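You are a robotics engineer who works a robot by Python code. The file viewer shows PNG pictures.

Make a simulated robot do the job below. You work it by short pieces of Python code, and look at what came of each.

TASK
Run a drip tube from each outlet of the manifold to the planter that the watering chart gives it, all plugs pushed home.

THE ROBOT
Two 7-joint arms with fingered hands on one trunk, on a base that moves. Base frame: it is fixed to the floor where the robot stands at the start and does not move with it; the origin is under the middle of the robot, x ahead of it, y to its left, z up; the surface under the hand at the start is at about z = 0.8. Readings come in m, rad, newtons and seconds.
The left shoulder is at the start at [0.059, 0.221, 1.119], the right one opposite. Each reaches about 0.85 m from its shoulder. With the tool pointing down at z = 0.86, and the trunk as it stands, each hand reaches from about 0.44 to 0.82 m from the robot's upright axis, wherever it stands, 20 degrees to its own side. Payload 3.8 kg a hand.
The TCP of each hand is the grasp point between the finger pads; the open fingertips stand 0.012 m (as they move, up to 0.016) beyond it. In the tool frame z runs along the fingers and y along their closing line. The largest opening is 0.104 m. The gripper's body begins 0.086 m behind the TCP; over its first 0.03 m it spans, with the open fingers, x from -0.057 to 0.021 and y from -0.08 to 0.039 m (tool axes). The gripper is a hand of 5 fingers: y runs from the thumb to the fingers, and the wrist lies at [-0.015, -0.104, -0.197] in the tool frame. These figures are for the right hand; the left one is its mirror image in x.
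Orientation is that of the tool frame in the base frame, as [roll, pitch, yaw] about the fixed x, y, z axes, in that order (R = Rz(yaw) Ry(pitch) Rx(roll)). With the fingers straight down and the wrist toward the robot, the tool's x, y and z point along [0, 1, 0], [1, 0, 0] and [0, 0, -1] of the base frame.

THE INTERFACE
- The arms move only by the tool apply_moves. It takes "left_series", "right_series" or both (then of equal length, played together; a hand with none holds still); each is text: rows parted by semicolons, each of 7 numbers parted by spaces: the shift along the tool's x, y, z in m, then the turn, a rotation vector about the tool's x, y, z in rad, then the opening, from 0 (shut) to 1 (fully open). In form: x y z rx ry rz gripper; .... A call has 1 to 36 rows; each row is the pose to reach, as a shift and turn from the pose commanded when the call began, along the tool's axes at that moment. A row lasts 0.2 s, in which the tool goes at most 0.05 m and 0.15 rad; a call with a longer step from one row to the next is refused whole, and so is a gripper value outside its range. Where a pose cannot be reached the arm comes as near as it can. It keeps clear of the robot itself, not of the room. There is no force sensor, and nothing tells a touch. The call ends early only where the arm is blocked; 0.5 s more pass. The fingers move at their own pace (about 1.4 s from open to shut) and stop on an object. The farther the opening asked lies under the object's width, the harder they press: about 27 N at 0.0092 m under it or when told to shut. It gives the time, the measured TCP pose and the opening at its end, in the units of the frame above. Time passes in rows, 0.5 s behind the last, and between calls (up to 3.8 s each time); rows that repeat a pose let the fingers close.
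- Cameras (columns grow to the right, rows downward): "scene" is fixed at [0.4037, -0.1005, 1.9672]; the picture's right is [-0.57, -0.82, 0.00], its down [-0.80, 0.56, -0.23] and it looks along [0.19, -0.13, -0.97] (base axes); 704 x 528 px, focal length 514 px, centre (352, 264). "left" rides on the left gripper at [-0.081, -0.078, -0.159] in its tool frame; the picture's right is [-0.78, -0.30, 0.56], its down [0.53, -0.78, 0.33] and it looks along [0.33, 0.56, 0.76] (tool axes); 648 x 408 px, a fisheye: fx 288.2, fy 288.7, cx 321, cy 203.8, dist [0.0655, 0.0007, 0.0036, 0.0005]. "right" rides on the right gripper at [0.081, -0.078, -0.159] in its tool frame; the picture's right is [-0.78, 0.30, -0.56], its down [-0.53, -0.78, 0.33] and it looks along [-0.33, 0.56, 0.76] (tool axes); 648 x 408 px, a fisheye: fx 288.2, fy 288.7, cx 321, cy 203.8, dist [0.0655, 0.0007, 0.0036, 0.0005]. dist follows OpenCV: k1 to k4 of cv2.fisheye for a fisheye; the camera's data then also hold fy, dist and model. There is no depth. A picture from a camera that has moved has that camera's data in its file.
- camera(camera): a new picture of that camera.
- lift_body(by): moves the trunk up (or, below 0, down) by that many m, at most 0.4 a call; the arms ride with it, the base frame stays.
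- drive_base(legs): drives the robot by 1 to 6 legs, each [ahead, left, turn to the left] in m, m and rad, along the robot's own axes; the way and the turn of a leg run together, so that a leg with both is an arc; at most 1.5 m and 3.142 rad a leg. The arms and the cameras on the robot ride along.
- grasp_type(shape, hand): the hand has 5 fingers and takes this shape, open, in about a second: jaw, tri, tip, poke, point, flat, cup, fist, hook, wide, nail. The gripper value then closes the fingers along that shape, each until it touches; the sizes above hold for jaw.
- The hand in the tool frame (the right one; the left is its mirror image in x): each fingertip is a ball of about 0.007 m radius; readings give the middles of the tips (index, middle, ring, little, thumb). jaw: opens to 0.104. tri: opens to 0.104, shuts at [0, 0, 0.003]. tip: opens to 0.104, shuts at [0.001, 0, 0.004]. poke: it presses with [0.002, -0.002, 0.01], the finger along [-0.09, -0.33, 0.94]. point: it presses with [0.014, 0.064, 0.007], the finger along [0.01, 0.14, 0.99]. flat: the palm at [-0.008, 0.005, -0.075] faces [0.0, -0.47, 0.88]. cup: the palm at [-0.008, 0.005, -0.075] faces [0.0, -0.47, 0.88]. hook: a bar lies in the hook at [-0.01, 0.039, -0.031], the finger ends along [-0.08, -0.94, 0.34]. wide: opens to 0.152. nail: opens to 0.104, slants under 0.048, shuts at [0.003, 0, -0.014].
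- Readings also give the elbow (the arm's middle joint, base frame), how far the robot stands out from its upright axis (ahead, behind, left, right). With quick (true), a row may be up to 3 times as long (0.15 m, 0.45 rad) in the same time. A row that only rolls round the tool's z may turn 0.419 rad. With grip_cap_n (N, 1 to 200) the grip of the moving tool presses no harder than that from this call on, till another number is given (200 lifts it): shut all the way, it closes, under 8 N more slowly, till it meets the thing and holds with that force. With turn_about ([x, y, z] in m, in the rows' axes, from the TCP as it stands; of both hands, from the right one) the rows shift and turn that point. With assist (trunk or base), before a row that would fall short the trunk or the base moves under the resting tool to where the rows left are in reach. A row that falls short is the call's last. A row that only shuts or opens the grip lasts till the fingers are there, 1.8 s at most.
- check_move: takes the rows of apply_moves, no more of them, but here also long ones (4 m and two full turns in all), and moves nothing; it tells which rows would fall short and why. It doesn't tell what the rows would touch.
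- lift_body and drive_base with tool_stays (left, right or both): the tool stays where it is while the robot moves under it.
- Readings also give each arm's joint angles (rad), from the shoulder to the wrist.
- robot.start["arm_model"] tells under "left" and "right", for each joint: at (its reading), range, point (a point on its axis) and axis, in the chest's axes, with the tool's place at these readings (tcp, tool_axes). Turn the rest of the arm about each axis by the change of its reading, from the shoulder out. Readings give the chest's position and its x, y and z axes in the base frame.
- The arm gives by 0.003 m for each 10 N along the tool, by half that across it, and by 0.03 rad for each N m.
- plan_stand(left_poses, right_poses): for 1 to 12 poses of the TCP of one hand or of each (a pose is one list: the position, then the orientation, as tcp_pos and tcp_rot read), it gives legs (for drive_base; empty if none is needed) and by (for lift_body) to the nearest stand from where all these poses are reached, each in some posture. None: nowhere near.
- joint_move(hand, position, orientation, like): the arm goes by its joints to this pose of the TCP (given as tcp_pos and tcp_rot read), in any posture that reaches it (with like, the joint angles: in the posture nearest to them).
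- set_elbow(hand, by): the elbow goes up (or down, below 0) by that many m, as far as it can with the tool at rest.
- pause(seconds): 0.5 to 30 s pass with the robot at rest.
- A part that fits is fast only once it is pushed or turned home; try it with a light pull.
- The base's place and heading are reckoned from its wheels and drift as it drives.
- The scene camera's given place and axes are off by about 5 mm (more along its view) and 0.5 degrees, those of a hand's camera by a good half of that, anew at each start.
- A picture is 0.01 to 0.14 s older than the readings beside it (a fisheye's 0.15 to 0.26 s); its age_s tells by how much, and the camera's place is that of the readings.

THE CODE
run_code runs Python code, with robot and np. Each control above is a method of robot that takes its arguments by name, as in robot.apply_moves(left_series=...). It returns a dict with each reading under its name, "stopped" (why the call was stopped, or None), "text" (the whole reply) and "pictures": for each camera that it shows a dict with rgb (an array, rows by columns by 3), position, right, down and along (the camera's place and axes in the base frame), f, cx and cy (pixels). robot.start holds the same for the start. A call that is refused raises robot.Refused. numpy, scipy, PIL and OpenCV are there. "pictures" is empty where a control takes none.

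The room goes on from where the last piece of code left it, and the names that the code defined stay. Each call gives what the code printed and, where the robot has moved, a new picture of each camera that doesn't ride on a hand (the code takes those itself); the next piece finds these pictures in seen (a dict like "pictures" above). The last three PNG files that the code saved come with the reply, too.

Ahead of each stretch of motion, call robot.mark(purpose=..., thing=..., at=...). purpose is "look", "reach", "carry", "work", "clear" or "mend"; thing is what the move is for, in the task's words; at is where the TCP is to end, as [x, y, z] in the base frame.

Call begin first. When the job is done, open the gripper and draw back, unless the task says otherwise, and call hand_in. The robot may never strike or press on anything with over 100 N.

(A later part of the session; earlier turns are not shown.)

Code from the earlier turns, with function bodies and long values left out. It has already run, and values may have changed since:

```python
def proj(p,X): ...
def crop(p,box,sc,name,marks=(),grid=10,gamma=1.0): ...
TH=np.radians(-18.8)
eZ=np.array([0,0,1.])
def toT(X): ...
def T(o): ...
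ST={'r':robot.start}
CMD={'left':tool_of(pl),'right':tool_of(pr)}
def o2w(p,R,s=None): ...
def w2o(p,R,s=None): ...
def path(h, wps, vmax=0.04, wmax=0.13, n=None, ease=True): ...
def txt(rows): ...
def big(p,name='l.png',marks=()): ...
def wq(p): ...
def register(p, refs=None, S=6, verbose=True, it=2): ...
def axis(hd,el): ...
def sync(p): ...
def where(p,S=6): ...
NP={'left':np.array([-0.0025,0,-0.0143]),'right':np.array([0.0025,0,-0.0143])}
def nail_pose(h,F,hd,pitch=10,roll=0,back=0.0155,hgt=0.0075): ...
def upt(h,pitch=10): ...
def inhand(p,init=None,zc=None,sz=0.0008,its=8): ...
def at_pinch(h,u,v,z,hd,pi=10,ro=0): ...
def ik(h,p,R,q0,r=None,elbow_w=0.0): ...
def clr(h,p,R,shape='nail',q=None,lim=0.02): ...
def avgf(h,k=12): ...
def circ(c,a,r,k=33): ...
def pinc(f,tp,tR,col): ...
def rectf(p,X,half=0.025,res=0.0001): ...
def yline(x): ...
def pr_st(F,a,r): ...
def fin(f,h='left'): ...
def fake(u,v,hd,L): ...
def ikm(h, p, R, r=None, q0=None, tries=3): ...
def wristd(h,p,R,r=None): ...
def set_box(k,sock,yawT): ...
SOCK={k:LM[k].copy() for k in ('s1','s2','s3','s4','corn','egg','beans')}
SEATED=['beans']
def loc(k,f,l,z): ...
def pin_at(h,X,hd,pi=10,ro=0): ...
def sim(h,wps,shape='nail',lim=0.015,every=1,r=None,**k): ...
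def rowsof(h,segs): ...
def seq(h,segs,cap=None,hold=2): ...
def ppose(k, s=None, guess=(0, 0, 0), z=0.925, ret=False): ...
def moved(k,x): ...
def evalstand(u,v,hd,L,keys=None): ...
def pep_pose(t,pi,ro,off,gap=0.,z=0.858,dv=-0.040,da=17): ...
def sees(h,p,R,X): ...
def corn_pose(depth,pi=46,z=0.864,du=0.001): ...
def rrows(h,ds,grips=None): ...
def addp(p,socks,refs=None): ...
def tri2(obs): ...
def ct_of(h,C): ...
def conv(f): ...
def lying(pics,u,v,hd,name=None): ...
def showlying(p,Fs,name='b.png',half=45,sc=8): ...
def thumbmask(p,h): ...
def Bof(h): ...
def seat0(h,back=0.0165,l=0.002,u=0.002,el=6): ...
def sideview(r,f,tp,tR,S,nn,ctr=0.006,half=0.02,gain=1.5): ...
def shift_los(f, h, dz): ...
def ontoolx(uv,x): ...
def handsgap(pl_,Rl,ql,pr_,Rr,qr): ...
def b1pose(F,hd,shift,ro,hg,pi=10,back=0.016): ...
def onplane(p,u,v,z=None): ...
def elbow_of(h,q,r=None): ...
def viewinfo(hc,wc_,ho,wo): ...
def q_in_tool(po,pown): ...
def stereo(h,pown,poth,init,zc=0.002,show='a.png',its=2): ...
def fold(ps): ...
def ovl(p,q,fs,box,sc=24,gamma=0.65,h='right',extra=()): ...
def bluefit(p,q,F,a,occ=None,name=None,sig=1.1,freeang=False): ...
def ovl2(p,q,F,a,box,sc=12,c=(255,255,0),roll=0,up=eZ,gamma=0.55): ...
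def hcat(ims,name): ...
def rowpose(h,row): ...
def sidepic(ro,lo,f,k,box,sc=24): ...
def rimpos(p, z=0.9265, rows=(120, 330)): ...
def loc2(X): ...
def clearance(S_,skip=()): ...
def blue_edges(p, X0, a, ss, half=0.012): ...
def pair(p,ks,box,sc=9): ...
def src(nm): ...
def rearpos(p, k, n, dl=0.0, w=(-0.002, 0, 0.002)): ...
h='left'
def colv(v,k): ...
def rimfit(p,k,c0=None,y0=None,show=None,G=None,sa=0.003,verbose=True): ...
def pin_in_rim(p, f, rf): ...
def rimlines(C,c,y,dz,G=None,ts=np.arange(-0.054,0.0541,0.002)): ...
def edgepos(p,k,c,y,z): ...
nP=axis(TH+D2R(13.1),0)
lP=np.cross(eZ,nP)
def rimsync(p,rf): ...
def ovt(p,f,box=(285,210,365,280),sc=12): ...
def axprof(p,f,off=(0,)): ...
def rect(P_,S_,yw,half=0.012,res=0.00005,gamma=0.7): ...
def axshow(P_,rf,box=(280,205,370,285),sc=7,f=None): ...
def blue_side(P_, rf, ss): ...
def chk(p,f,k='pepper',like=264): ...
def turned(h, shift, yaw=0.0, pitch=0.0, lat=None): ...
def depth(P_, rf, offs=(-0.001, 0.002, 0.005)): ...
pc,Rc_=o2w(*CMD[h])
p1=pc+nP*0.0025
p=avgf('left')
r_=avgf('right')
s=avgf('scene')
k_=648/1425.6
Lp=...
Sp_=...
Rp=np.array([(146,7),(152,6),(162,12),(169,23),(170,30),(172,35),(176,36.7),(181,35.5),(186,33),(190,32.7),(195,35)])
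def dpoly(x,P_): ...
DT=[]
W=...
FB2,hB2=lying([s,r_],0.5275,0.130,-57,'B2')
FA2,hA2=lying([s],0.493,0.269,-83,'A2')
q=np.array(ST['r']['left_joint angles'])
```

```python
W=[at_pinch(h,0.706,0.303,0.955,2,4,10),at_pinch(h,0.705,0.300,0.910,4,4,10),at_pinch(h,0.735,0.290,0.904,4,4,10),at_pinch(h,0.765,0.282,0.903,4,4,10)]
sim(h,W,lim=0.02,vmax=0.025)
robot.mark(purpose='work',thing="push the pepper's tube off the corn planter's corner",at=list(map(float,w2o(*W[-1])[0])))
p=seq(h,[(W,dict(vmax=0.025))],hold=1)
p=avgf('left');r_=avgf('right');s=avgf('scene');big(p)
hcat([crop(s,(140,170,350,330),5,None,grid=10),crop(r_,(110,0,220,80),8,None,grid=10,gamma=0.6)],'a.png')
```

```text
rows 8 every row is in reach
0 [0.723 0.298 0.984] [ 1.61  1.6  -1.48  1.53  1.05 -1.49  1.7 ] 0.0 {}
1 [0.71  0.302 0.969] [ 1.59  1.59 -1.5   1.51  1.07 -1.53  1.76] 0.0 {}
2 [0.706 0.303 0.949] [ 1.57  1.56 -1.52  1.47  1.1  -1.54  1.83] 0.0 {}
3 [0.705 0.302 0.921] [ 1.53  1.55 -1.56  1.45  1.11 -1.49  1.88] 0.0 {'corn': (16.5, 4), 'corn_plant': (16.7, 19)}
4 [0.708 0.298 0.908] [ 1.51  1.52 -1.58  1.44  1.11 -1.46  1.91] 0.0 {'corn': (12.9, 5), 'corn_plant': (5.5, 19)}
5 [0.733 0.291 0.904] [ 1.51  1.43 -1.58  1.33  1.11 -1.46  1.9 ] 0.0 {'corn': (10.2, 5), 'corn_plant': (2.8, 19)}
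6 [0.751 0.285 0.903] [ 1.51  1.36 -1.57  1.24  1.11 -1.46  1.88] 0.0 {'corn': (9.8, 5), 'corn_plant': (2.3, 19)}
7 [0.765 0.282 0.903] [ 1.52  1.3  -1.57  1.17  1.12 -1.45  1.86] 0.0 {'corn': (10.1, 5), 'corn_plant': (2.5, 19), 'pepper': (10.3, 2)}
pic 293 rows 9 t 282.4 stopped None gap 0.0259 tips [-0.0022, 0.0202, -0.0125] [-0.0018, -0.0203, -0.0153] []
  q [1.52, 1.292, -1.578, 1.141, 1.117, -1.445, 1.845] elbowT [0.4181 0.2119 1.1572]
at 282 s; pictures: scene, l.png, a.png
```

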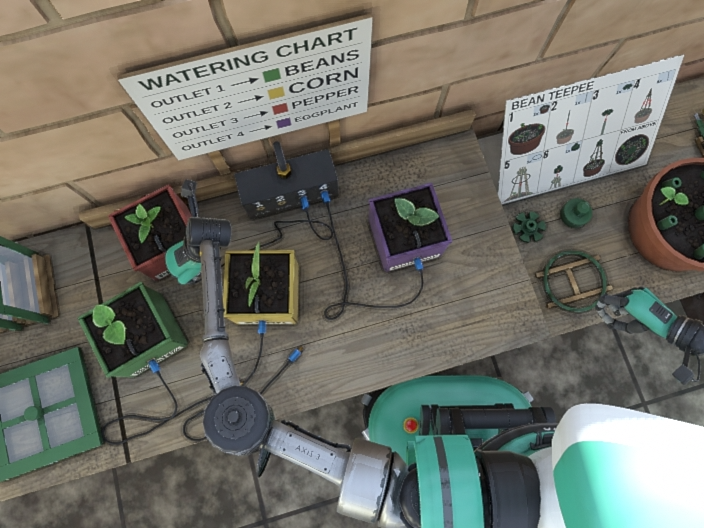

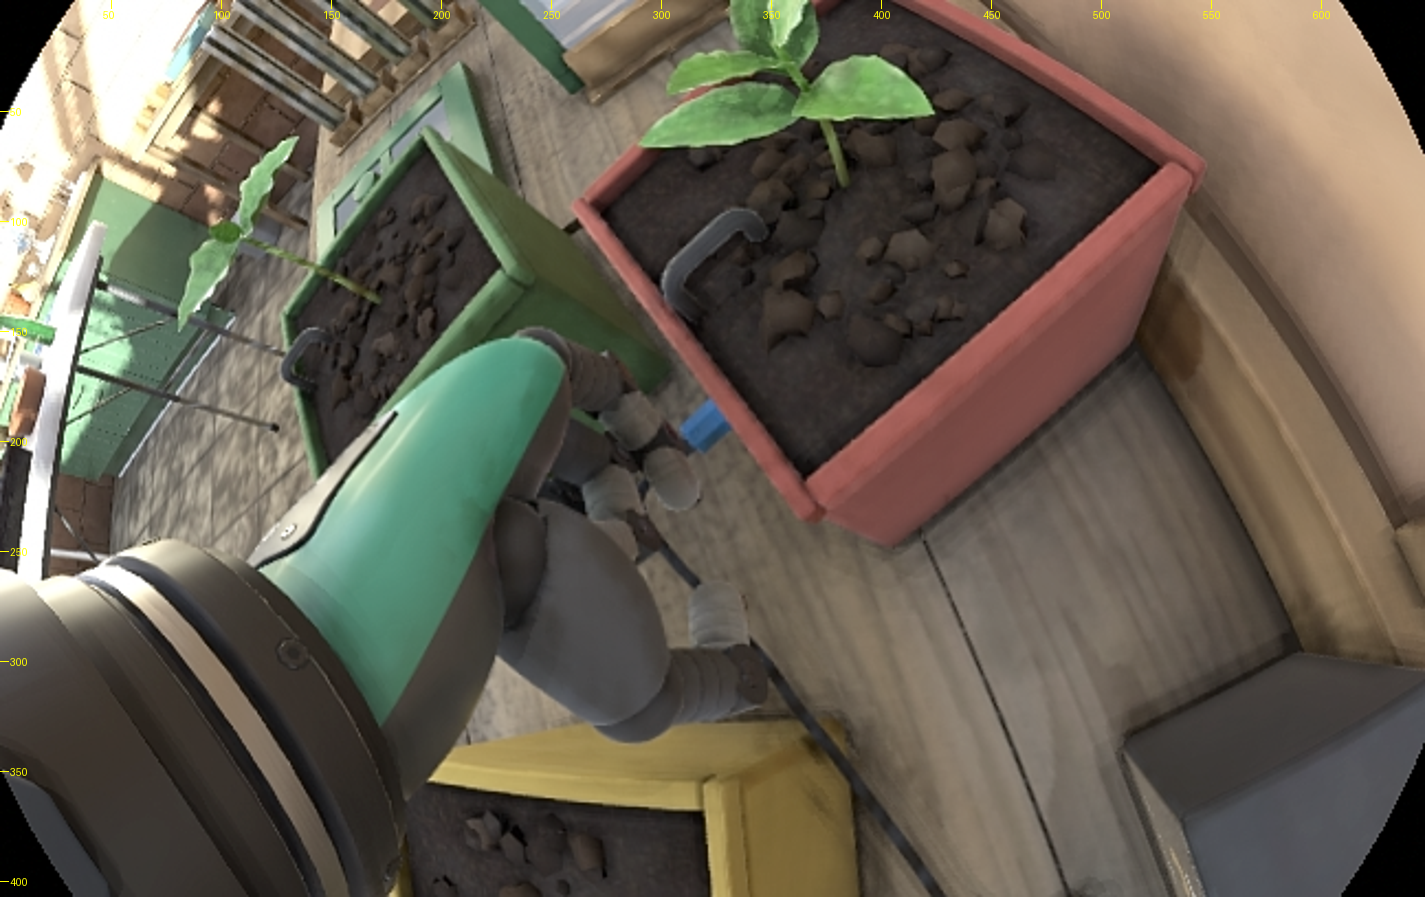

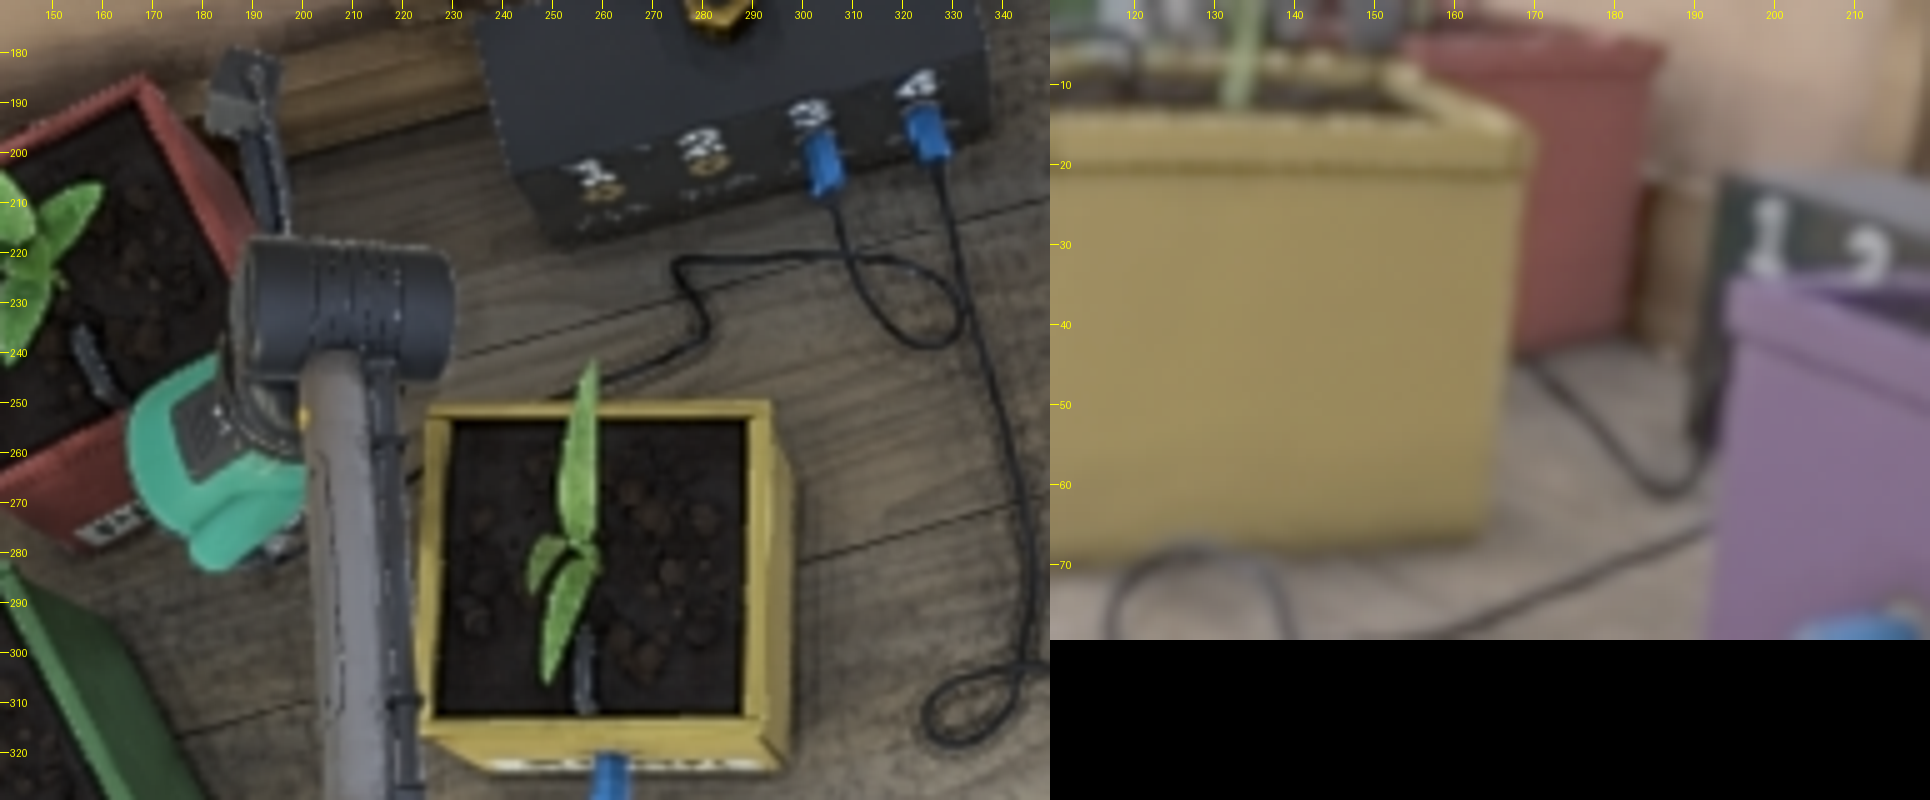

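```python
hB=np.degrees(hB2-TH);hov=nail_pose(h,FB2,hB2,10,0,0.016,0.024)
W=[at_pinch(h,0.745,0.290,0.945,2,5,10)+(0.25,),at_pinch(h,0.66,0.305,0.965,-10,6,10),at_pinch(h,0.565,0.285,0.945,-28,6,8),at_pinch(h,0.515,0.205,0.895,-48,8,3)+(0.22,),at_pinch(h,0.517,0.150,0.855,hB,10,0),hov]
sim(h,W,lim=0.025)
print(robot.check_move(left_series=txt(path(h,W)[0]))['text'][:600])
```

```text
rows 14 every row is in reach
0 [0.758 0.285 0.925] [ 1.55  1.35 -1.56  1.23  1.11 -1.48  1.85] 0.0 {'corn': (17.0, 4), 'corn_plant': (18.5, 19), 'pepper': (18.6, 2)}
1 [0.746 0.29  0.945] [ 1.57  1.42 -1.55  1.32  1.1  -1.51  1.83] 0.0 {}
2 [0.723 0.296 0.955] [ 1.58  1.53 -1.54  1.44  1.1  -1.5   1.78] 0.0 {}
3 [0.688 0.303 0.963] [ 1.59  1.68 -1.53  1.6   1.1  -1.47  1.72] 0.0 {}
4 [0.651 0.305 0.965] [ 1.59  1.83 -1.54  1.76  1.1  -1.42  1.65] 0.0 {}
5 [0.611 0.299 0.959] [ 1.58  2.   -1.57  1.93  1.09 -1.34  1.56] 0.0 {}
6 [0.574 0.289 0.949] [ 1.57  2.14 -1.61  2.08  1.07 -1.24  1.48] 0.0 {}
7 [0.549 0.273 0.936] [ 1.56  2.26 -1.66  2.2   1.02 -1.13  1.41] 0.0 {}
8 [0.528 0.245 0.919] [ 1.54  2.35 -1.74  2.32  0.93 -1.01  1.39] 0.0 {}
9 [0.516 0.214 0.901] [ 1.54  2.39 -1.84  2.41  0.79 -0.92  1.4 ] 0.0 {}
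10 [0.515 0.185 0.883] [ 1.56  2.37 -1.94  2.46  0.65 -0.87  1.44] 0.0 {'plug_corn': (24.9, 1)}
11 [0.516 0.158 0.866] [ 1.59  2.34 -2.06  2.48  0.5  -0.84  1.49] 0.0 {'plug_corn': (12.7, 2)}
12 [0.518 0.147 0.846] [ 1.63  2.3  -2.16  2.46  0.38 -0.81  1.53] 0.0 {'plug_corn': (7.5, 2)}
13 [0.519 0.144 0.825] [ 1.68  2.26 -2.26  2.41  0.3  -0.8   1.59] 0.0 {'table': (14.6, 3), 'plug_corn': (12.7, 2)}
every row is in reach
left fingertips at the last pose, as now bent (base frame): [[0.561, -0.028, 0.823], [0.533, -0.017, 0.855], [0.526, -0.001, 0.86], [0.521, 0.011, 0.864], [0.521, -0.037, 0.825]]
at 282 s; pictures: scene
```

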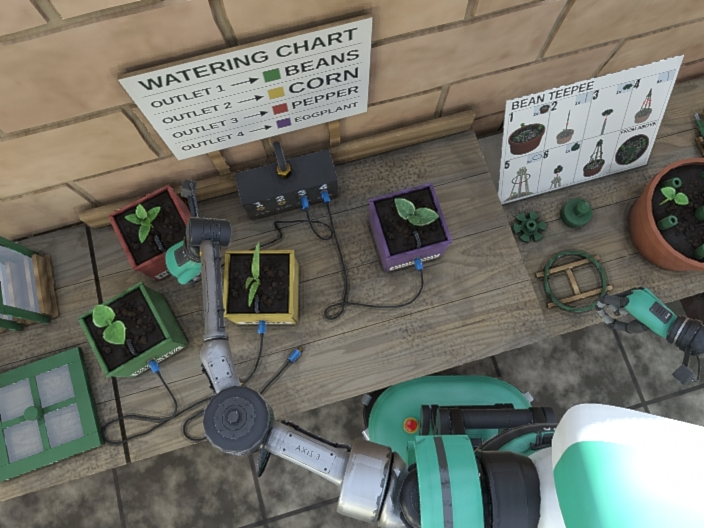

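```python
W=[at_pinch(h,0.745,0.290,0.945,2,5,10)+(0.25,),at_pinch(h,0.66,0.305,0.965,-10,6,10),at_pinch(h,0.565,0.285,0.945,-28,6,9),at_pinch(h,0.515,0.205,0.895,-48,7,6)+(0.22,),at_pinch(h,0.514,0.148,0.855,hB,9,2),hov]
robot.mark(purpose='reach',thing="free plug of the corn's tube",at=list(map(float,w2o(*hov)[0])))
p=seq(h,[(W,{})])
p=avgf('left');where(p);big(p)
```

```text
pic 297 rows 16 t 286.0 stopped None gap 0.023 tips [-0.0024, 0.0189, -0.0144] [-0.0013, -0.0203, -0.0145] []
  q [1.67, 2.257, -2.239, 2.402, 0.318, -0.789, 1.569] elbowT [0.1489 0.2487 1.1553]
reg 298 n 664 dp [ 1.41  2.14 -3.64  1.15  0.66  3.12] sd [0.1  0.08 0.08 0.33 0.46 0.23]
  seen tcpT [0.5211 0.1441 0.8104] off cmd (T,mm) [ 2.09  0.47 -0.29] mrad(tool) [-1.9  3.8 11.4]
at 286 s; pictures: scene, l.png
```

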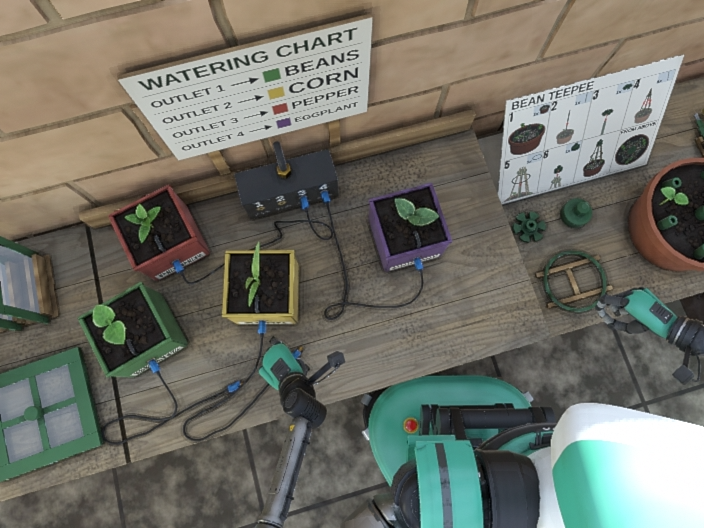

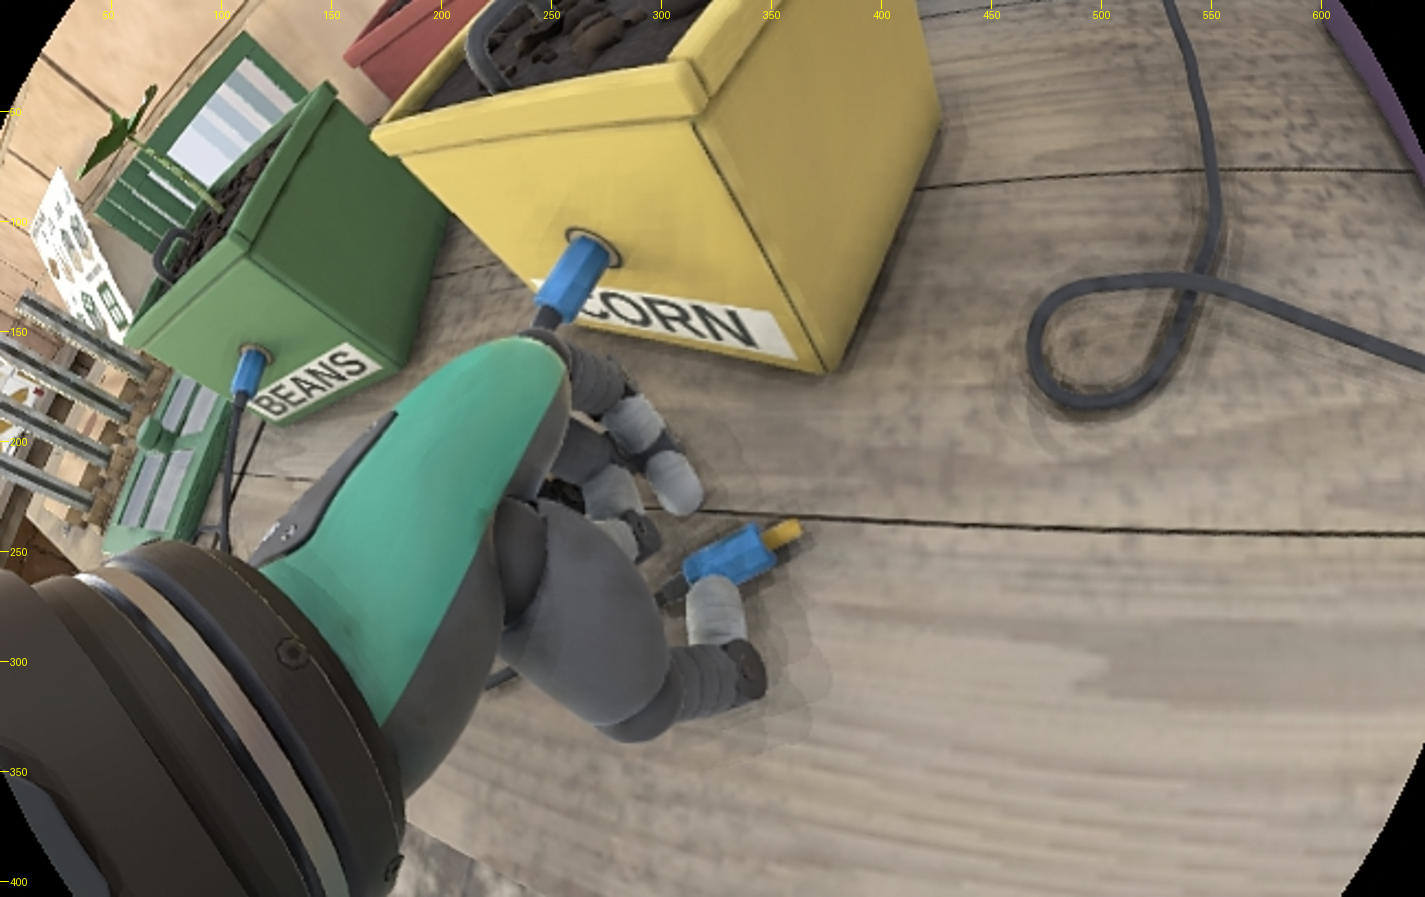

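```python
p=avgf('left');where(p);sync(p)
FB2,hB2=lying([p],0.5275,0.130,-57.7,'B2');A=showlying(p,[(FB2,hB2)],None,40,10)
s=avgf('scene');r_=avgf('right');register(r_,S=6)
hcat([A,crop(s,(160,170,360,350),5,None,grid=10)],'a.png')
Sp_=np.array([(255,248),(270,242),(280,237.5),(281,233),(277,227),(274.5,223),(277,221),(290,221),(305,220.5)])
Rp=np.array([(168,44),(175,50),(182,57.5),(186,61),(189,60.5),(191,56.5),(192.5,52),(193.5,47)])
for uv in Sp_:
    zs=np.arange(0.803,0.9,0.001);Xs=[onplane(s,uv[0],uv[1],z) for z in zs];dr=np.array([dpoly(proj(wq(r_),X),Rp) for X in Xs]);i=dr.argmin();print(uv,np.round(toT(Xs[i]),3),round(dr[i],1))
```

```text
reg 299 n 664 dp [ 1.39  2.14 -3.63  1.13  0.71  3.1 ] sd [0.1  0.08 0.08 0.33 0.46 0.23]
  seen tcpT [0.5211 0.1441 0.8103] off cmd (T,mm) [ 2.09  0.47 -0.3 ] mrad(tool) [-1.8  3.7 11.4]
  plug B2 [0.5279 0.1301 0.8082] -57.4
reg 301 n 449 dp [ 2.67  2.32 -2.58  0.95  1.19  1.95] sd [0.2  0.22 0.23 0.58 0.49 0.23]
[255. 248.] [0.775 0.165 0.837] 3.0
[270. 242.] [0.782 0.129 0.831] 0.1
[280.  237.5] [0.791 0.105 0.815] 0.1
[281. 233.] [0.804 0.101 0.806] 0.1
[277. 227.] [0.82  0.106 0.81 ] 0.1
[274.5 223. ] [0.826 0.109 0.823] 0.0
[277. 221.] [0.823 0.101 0.842] 0.3
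[290. 221.] [0.811 0.072 0.852] 4.4
[305.  220.5] [0.8   0.039 0.862] 9.8
at 286 s; pictures: a.png
```

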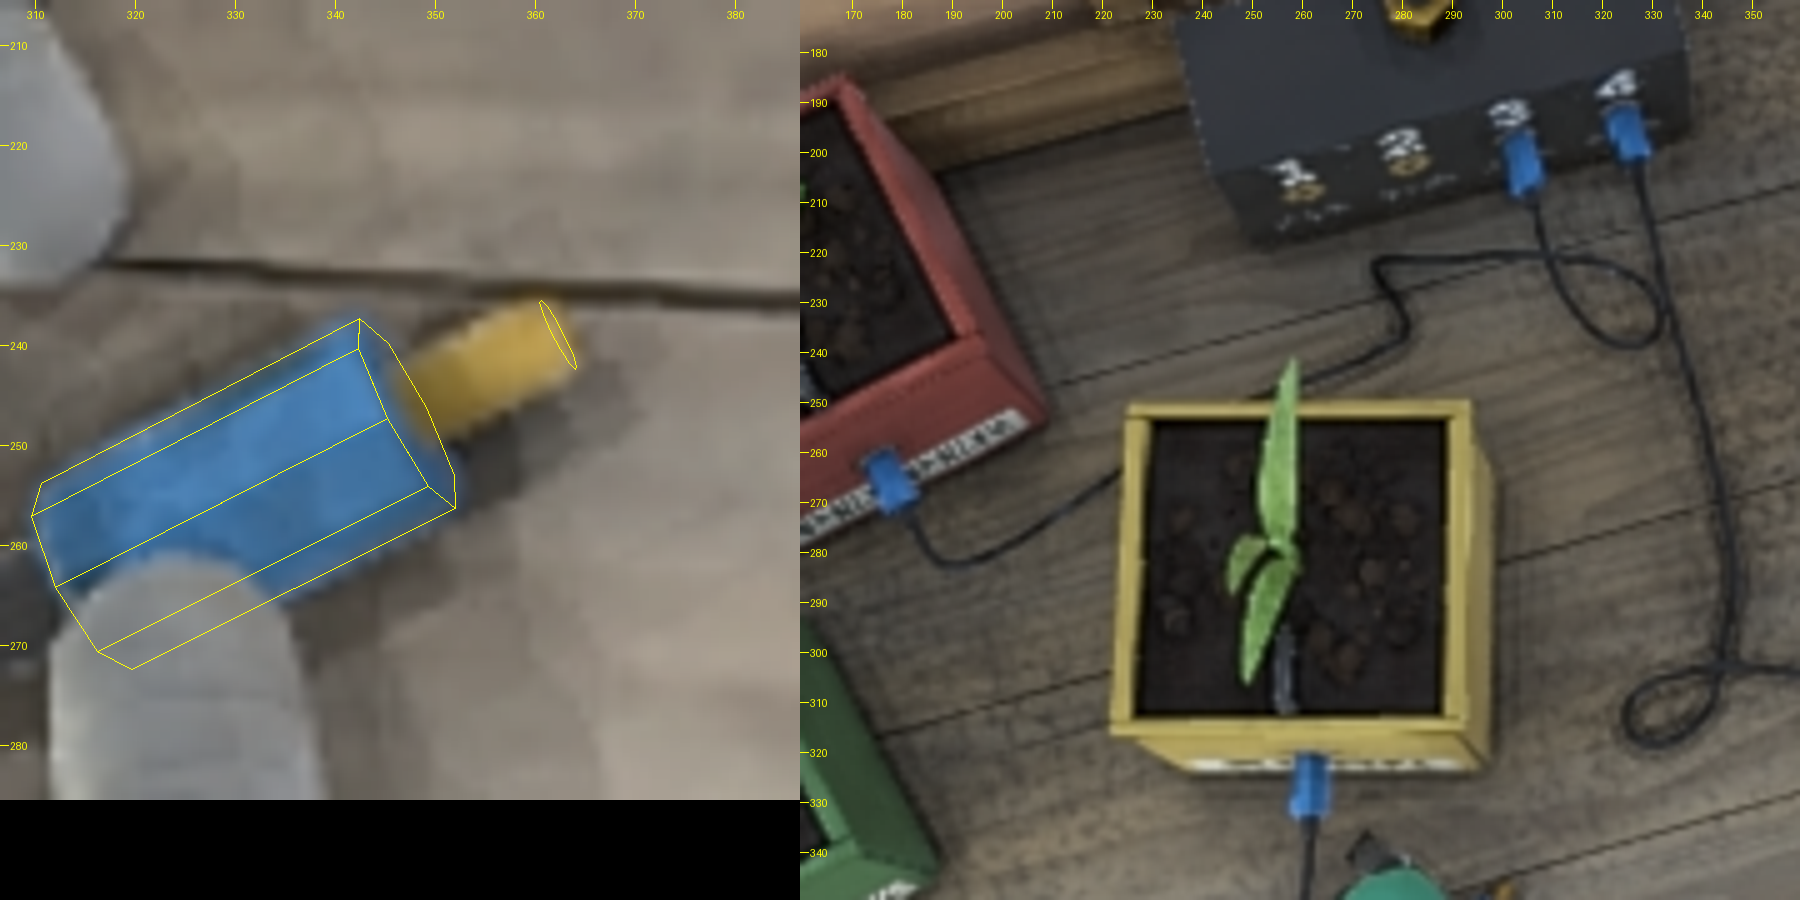

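```python
hB=np.degrees(hB2-TH);dn=nail_pose(h,FB2,hB2,11,0,0.016,0.0058)
robot.mark(purpose='reach',thing="free plug of the corn's tube",at=list(map(float,w2o(*dn)[0])))
p=seq(h,[([dn],dict(n=2)),0.22,0.0],cap=5,hold=0)
up1=(dn[0]+eZ*0.008,dn[1]);up2=(dn[0]+eZ*0.016+axis(hB2,0)*0.003,dn[1])
W=[up1,up2,at_pinch(h,0.545,0.085,0.855,-50,10,3),at_pinch(h,0.59,0.025,0.882,-35,10,4),at_pinch(h,0.67,-0.002,0.892,-18,9,6)]
sim(h,W,lim=0.025,vmax=0.03)
```

```text
pic 302 rows 4 t 287.5 stopped None gap 0.0122 tips [-0.0029, 0.0126, -0.0131] [-0.0014, -0.0148, -0.016] []
  q [1.71, 2.248, -2.321, 2.365, 0.246, -0.764, 1.628] elbowT [0.1519 0.2507 1.1466]
rows 11 every row is in reach
0 [0.521 0.142 0.822] [ 1.68  2.27 -2.26  2.41  0.3  -0.79  1.6 ] 0.0 {'table': (11.4, 3), 'plug_corn': (15.0, 2)}
1 [0.526 0.13  0.834] [ 1.7   2.24 -2.23  2.45  0.34 -0.88  1.62] 0.0 {'corn': (23.3, 2), 'table': (23.2, 0), 'plug_corn': (18.2, 2)}
2 [0.534 0.11  0.844] [ 1.74  2.17 -2.23  2.49  0.38 -1.02  1.68] 0.0 {'corn': (11.3, 2)}
3 [0.544 0.086 0.854] [ 1.8   2.06 -2.24  2.51  0.43 -1.16  1.78] 0.0 {'corn': (-3.0, 2)}
4 [0.557 0.064 0.865] [ 1.92  1.93 -2.3   2.51  0.48 -1.33  1.92] 0.06 {'corn': (8.3, 2)}
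5 [0.573 0.041 0.875] [ 1.98  1.74 -2.31  2.49  0.57 -1.45  2.12] 0.0 {'corn': (23.7, 2)}
6 [0.591 0.025 0.882] [ 2.    1.57 -2.29  2.43  0.69 -1.52  2.28] 0.0 {}
7 [0.611 0.014 0.887] [ 2.    1.43 -2.25  2.34  0.81 -1.55  2.4 ] 0.0 {}
8 [0.633 0.005 0.89 ] [ 1.99  1.32 -2.21  2.25  0.91 -1.56  2.47] 0.0 {}
9 [0.653 0.    0.892] [ 1.98  1.23 -2.18  2.15  0.99 -1.56  2.51] 0.0 {}
10 [ 0.67  -0.002  0.892] [ 1.96  1.18 -2.16  2.07  1.04 -1.56  2.53] 0.0 {}
at 287 s; pictures: scene
```

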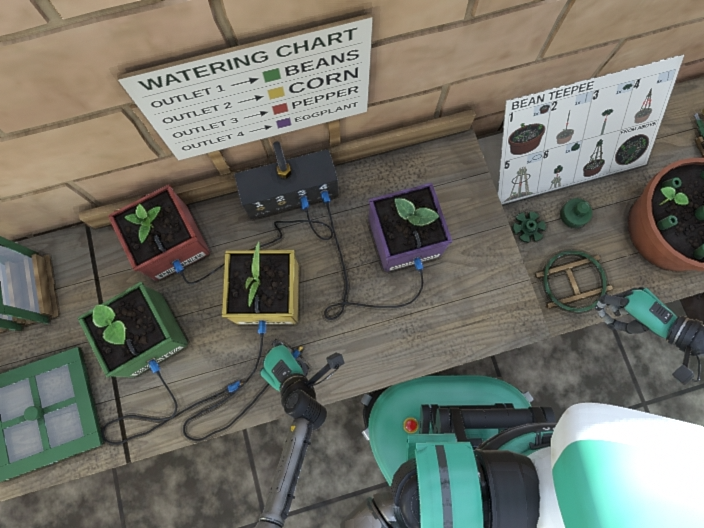

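```python
W=[up1,up2,at_pinch(h,0.527,0.095,0.842,-42,7,9),at_pinch(h,0.545,0.045,0.865,-30,5,12),at_pinch(h,0.595,0.018,0.882,-22,7,9),at_pinch(h,0.67,0.0,0.892,-16,9,8)]
sim(h,W,lim=0.025,vmax=0.03)
```

```text
rows 12 every row is in reach
0 [0.521 0.141 0.822] [ 1.68  2.27 -2.26  2.41  0.3  -0.79  1.6 ] 0.0 {'table': (11.9, 3), 'plug_corn': (14.8, 2)}
1 [0.523 0.132 0.83 ] [ 1.7   2.23 -2.23  2.44  0.38 -0.91  1.63] 0.0 {'table': (18.9, 0), 'plug_corn': (17.4, 2)}
2 [0.524 0.117 0.835] [ 1.74  2.16 -2.23  2.47  0.45 -1.07  1.71] 0.0 {'corn': (24.4, 2), 'table': (23.0, 0)}
3 [0.527 0.097 0.841] [ 1.8   2.05 -2.23  2.48  0.55 -1.24  1.82] 0.0 {'corn': (20.2, 2)}
4 [0.532 0.073 0.852] [ 1.86  1.92 -2.24  2.5   0.64 -1.39  1.99] 0.0 {'corn': (15.7, 2)}
5 [0.543 0.048 0.863] [ 1.91  1.76 -2.23  2.47  0.77 -1.5   2.17] 0.0 {'corn': (22.8, 2)}
6 [0.562 0.032 0.873] [ 1.94  1.61 -2.21  2.43  0.85 -1.56  2.32] 0.0 {}
7 [0.588 0.02  0.881] [ 1.95  1.48 -2.19  2.35  0.92 -1.58  2.43] 0.0 {}
8 [0.612 0.012 0.885] [ 1.95  1.38 -2.16  2.27  0.97 -1.58  2.49] 0.0 {}
9 [0.635 0.006 0.889] [ 1.94  1.3  -2.14  2.19  1.01 -1.58  2.51] 0.0 {}
10 [0.654 0.002 0.891] [ 1.94  1.24 -2.13  2.12  1.04 -1.57  2.52] 0.0 {}
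11 [ 0.67  -0.     0.892] [ 1.93  1.2  -2.12  2.06  1.06 -1.56  2.53] 0.0 {}
at 287 s; pictures: scene
```

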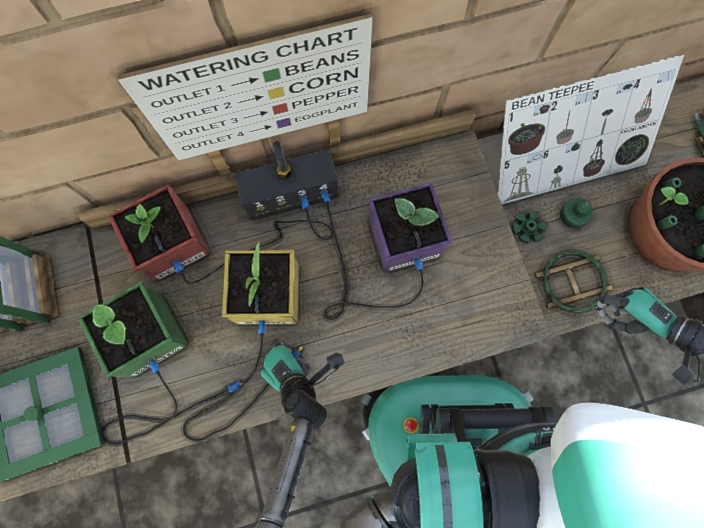

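```python
W=[at_pinch(h,0.531,0.095,0.842,-41,6,11),at_pinch(h,0.550,0.043,0.866,-29,4,13),at_pinch(h,0.60,0.016,0.882,-22,7,9),at_pinch(h,0.67,0.0,0.892,-16,9,8)]
robot.mark(purpose='carry',thing="the corn's tube to outlet 2",at=list(map(float,w2o(*W[-1])[0])))
p=seq(h,[([up1],dict(n=1)),([up2],dict(n=1)),(W,dict(vmax=0.03))],cap=24)
p=avgf('left');r_=avgf('right');s=avgf('scene');big(p)
hcat([crop(s,(90,170,380,460),3,None,grid=20),crop(r_,(0,0,260,160),4,None,grid=20)],'a.png')
```

```text
pic 303 rows 15 t 290.6 stopped None gap 0.0072 tips [-0.0037, 0.0103, -0.0132] [-0.0024, -0.0129, -0.0158] []
  q [1.873, 1.225, -2.044, 2.046, 1.049, -1.573, 2.501] elbowT [0.4336 0.1975 1.1847]
at 291 s; pictures: scene, l.png, a.png
```

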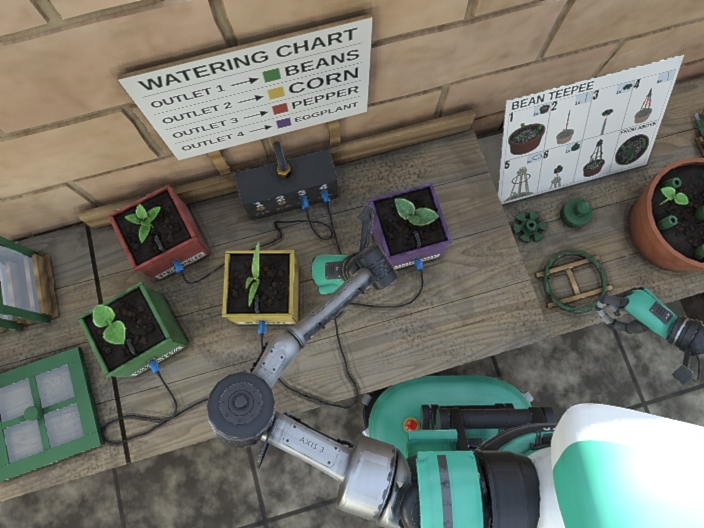

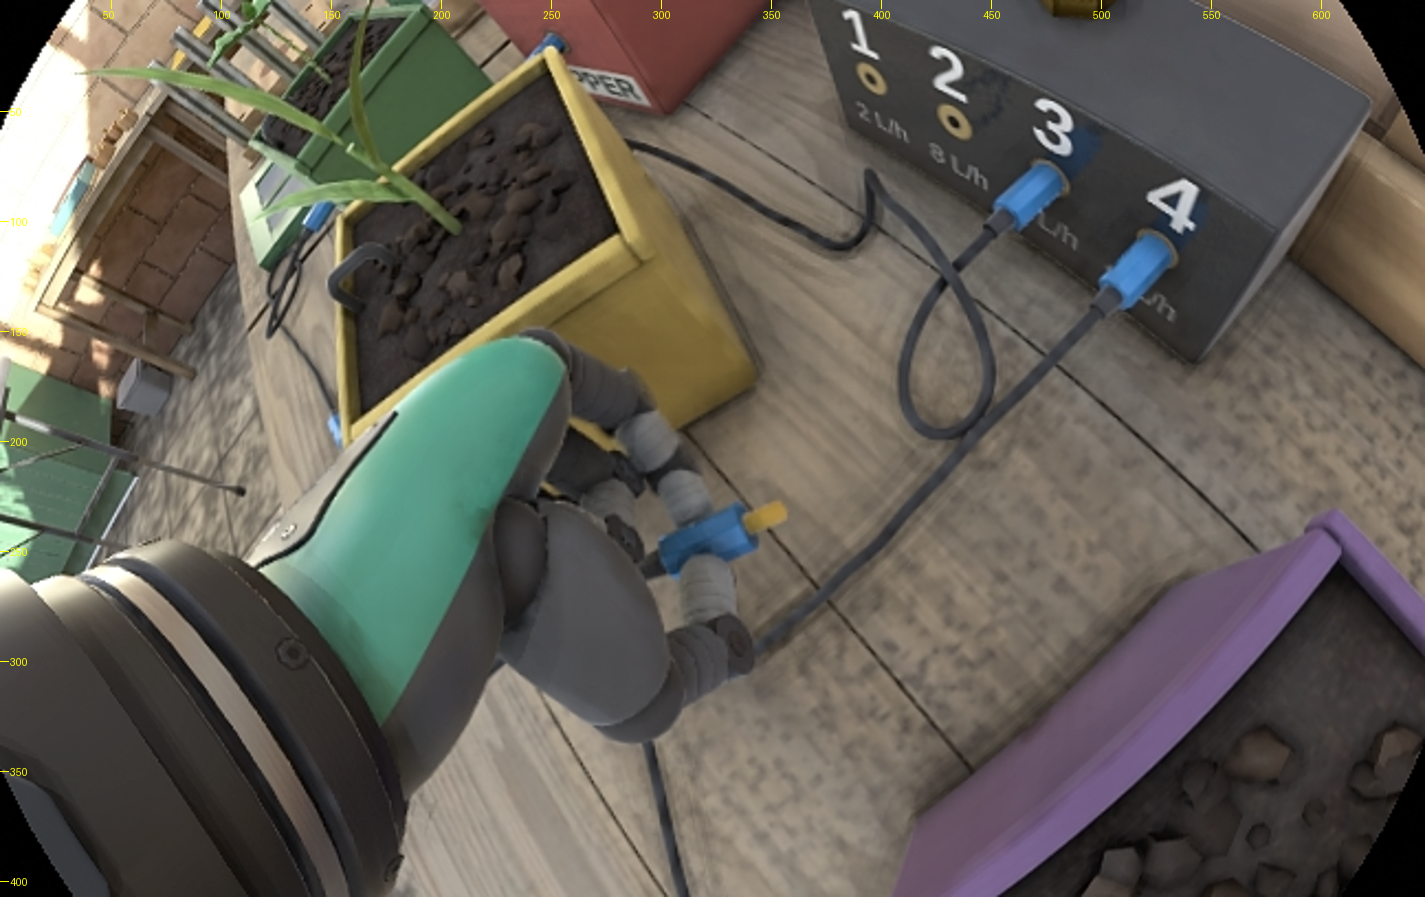

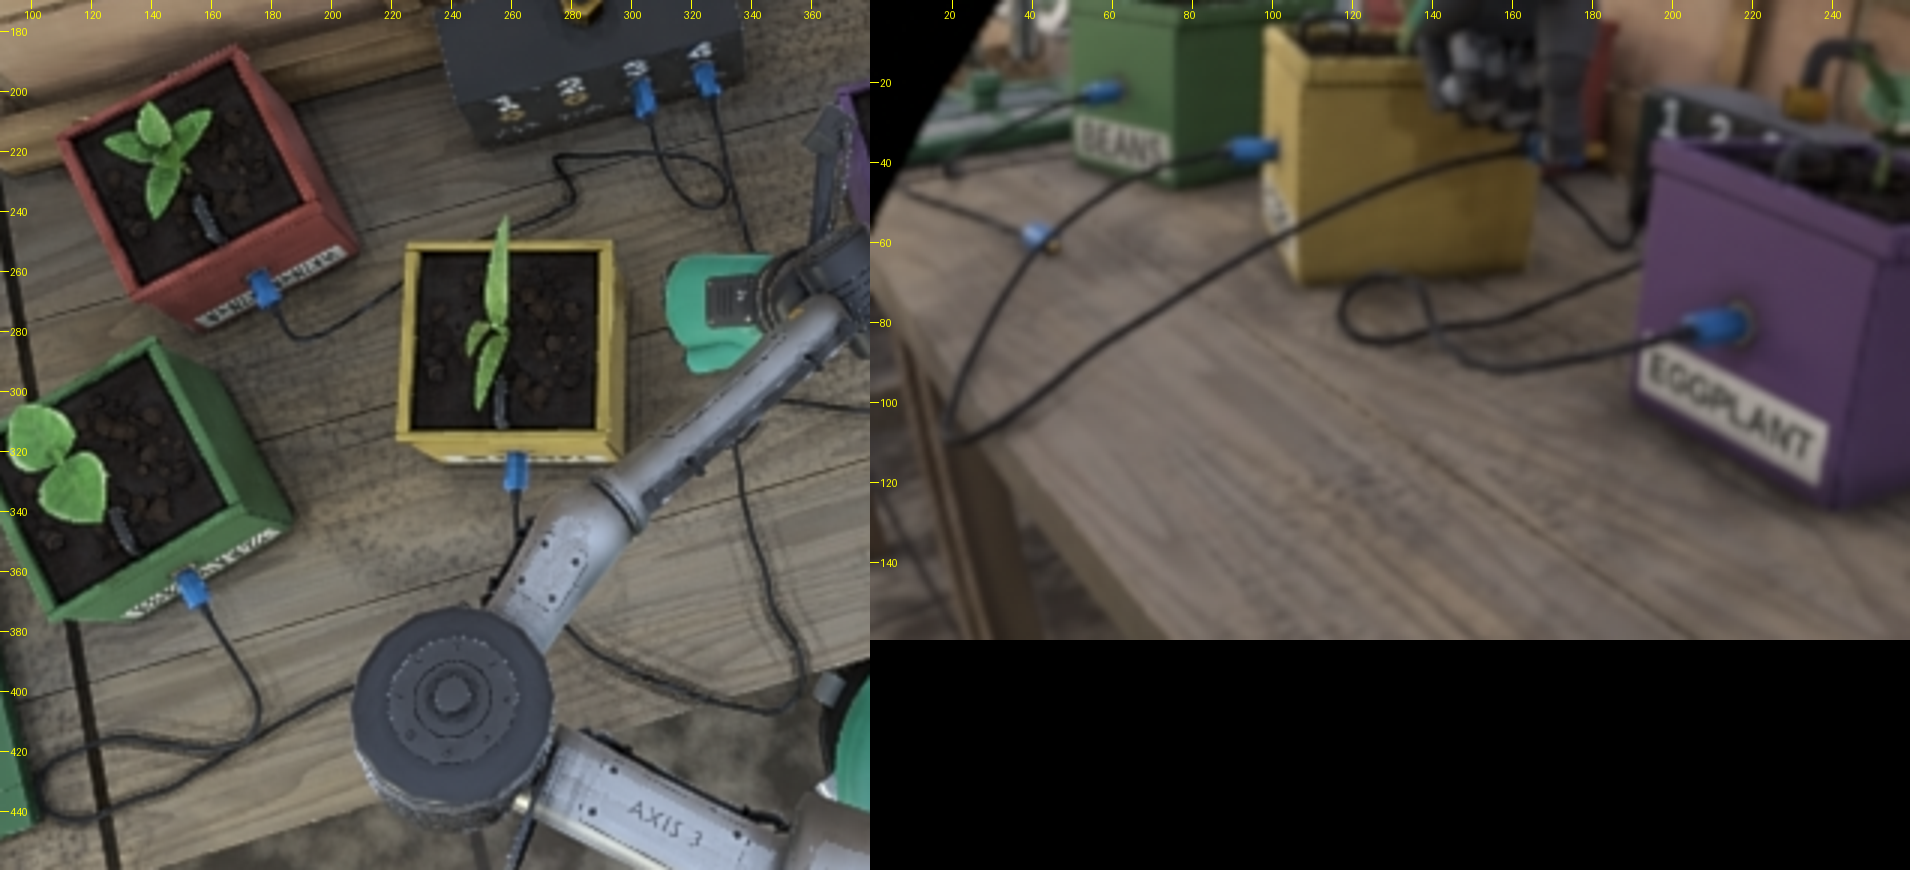

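```python
p=avgf('left');r_=avgf('right');where(p);register(r_,S=6);pM=p
g=inhand(p,seat0(h,0.017,0.0015,0.001,3),zc=NP[h]@upt(h)+0.001,sz=0.0003)
fB2=stereo(h,p,r_,g,zc=0.001)
ims=[rect(p,SOCK[k],0,half=0.014,res=0.00007) for k in ('s1','s2','s3','s4')];hcat(ims,'b.png')
Lp=np.array([(700,168),(760,210),(815,240),(845,247),(868,225),(872,195),(869,172),(885,196),(915,228),(945,265),(975,320),(990,370),(980,415),(950,436)])*k_-0.27
for uv in np.array([(270,242),(281,233),(274.5,223),(277,221),(283,221),(290,221),(298,220.5),(305,220.5),(318,222)]):
    zs=np.arange(0.803,0.9,0.001);Xs=[onplane(s,uv[0],uv[1],z) for z in zs];dr=np.array([dpoly(proj(wq(p),X),Lp) for X in Xs]);i=dr.argmin();print(uv,np.round(toT(Xs[i]),3),round(dr[i],1))
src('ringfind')
```

```text
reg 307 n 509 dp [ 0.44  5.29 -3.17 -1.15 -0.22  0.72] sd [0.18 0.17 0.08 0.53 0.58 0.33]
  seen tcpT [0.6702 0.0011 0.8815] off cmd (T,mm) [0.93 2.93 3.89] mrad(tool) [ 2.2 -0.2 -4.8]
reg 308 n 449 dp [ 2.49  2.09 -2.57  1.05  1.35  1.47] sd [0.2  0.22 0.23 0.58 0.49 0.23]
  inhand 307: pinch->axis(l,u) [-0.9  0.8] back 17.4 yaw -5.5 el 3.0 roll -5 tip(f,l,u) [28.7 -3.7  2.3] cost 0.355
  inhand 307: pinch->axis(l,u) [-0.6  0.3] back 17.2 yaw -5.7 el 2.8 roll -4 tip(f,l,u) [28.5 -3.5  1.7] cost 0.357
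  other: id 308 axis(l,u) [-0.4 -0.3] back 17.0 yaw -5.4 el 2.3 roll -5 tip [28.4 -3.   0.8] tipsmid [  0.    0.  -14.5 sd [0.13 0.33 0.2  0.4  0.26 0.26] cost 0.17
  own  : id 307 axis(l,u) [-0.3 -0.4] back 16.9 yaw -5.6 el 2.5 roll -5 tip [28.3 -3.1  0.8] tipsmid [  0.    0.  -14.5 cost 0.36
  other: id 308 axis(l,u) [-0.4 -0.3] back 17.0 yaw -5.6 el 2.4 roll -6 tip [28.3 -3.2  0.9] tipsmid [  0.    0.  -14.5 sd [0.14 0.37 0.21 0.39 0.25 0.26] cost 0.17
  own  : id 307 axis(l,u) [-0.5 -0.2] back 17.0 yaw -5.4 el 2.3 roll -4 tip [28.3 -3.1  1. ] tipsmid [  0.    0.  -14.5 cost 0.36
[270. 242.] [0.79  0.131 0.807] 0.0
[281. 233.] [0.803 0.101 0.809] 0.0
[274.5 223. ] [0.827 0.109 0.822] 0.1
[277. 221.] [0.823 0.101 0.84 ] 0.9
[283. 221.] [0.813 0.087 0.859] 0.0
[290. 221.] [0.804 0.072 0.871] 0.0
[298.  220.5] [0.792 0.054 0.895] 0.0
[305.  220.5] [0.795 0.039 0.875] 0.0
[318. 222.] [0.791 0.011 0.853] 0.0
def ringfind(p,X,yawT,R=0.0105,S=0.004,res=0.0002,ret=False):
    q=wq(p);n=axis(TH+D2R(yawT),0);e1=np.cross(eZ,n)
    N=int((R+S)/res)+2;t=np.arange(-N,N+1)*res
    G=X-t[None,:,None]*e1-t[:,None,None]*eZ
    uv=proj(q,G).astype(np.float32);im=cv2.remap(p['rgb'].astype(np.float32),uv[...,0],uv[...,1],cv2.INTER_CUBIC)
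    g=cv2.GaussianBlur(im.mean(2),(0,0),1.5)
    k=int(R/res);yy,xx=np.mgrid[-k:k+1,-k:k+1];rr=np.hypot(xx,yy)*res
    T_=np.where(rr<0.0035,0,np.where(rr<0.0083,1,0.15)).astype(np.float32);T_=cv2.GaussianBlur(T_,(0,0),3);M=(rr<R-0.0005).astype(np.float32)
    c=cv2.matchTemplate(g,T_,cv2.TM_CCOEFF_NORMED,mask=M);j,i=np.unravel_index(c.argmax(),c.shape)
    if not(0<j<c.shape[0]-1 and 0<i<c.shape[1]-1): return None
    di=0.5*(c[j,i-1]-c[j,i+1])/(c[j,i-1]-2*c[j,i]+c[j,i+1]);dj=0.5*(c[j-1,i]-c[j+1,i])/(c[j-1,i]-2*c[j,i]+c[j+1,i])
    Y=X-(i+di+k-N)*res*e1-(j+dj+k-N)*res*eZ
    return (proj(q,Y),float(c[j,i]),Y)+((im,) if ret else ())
at 291 s; pictures: a.png, b.png
```

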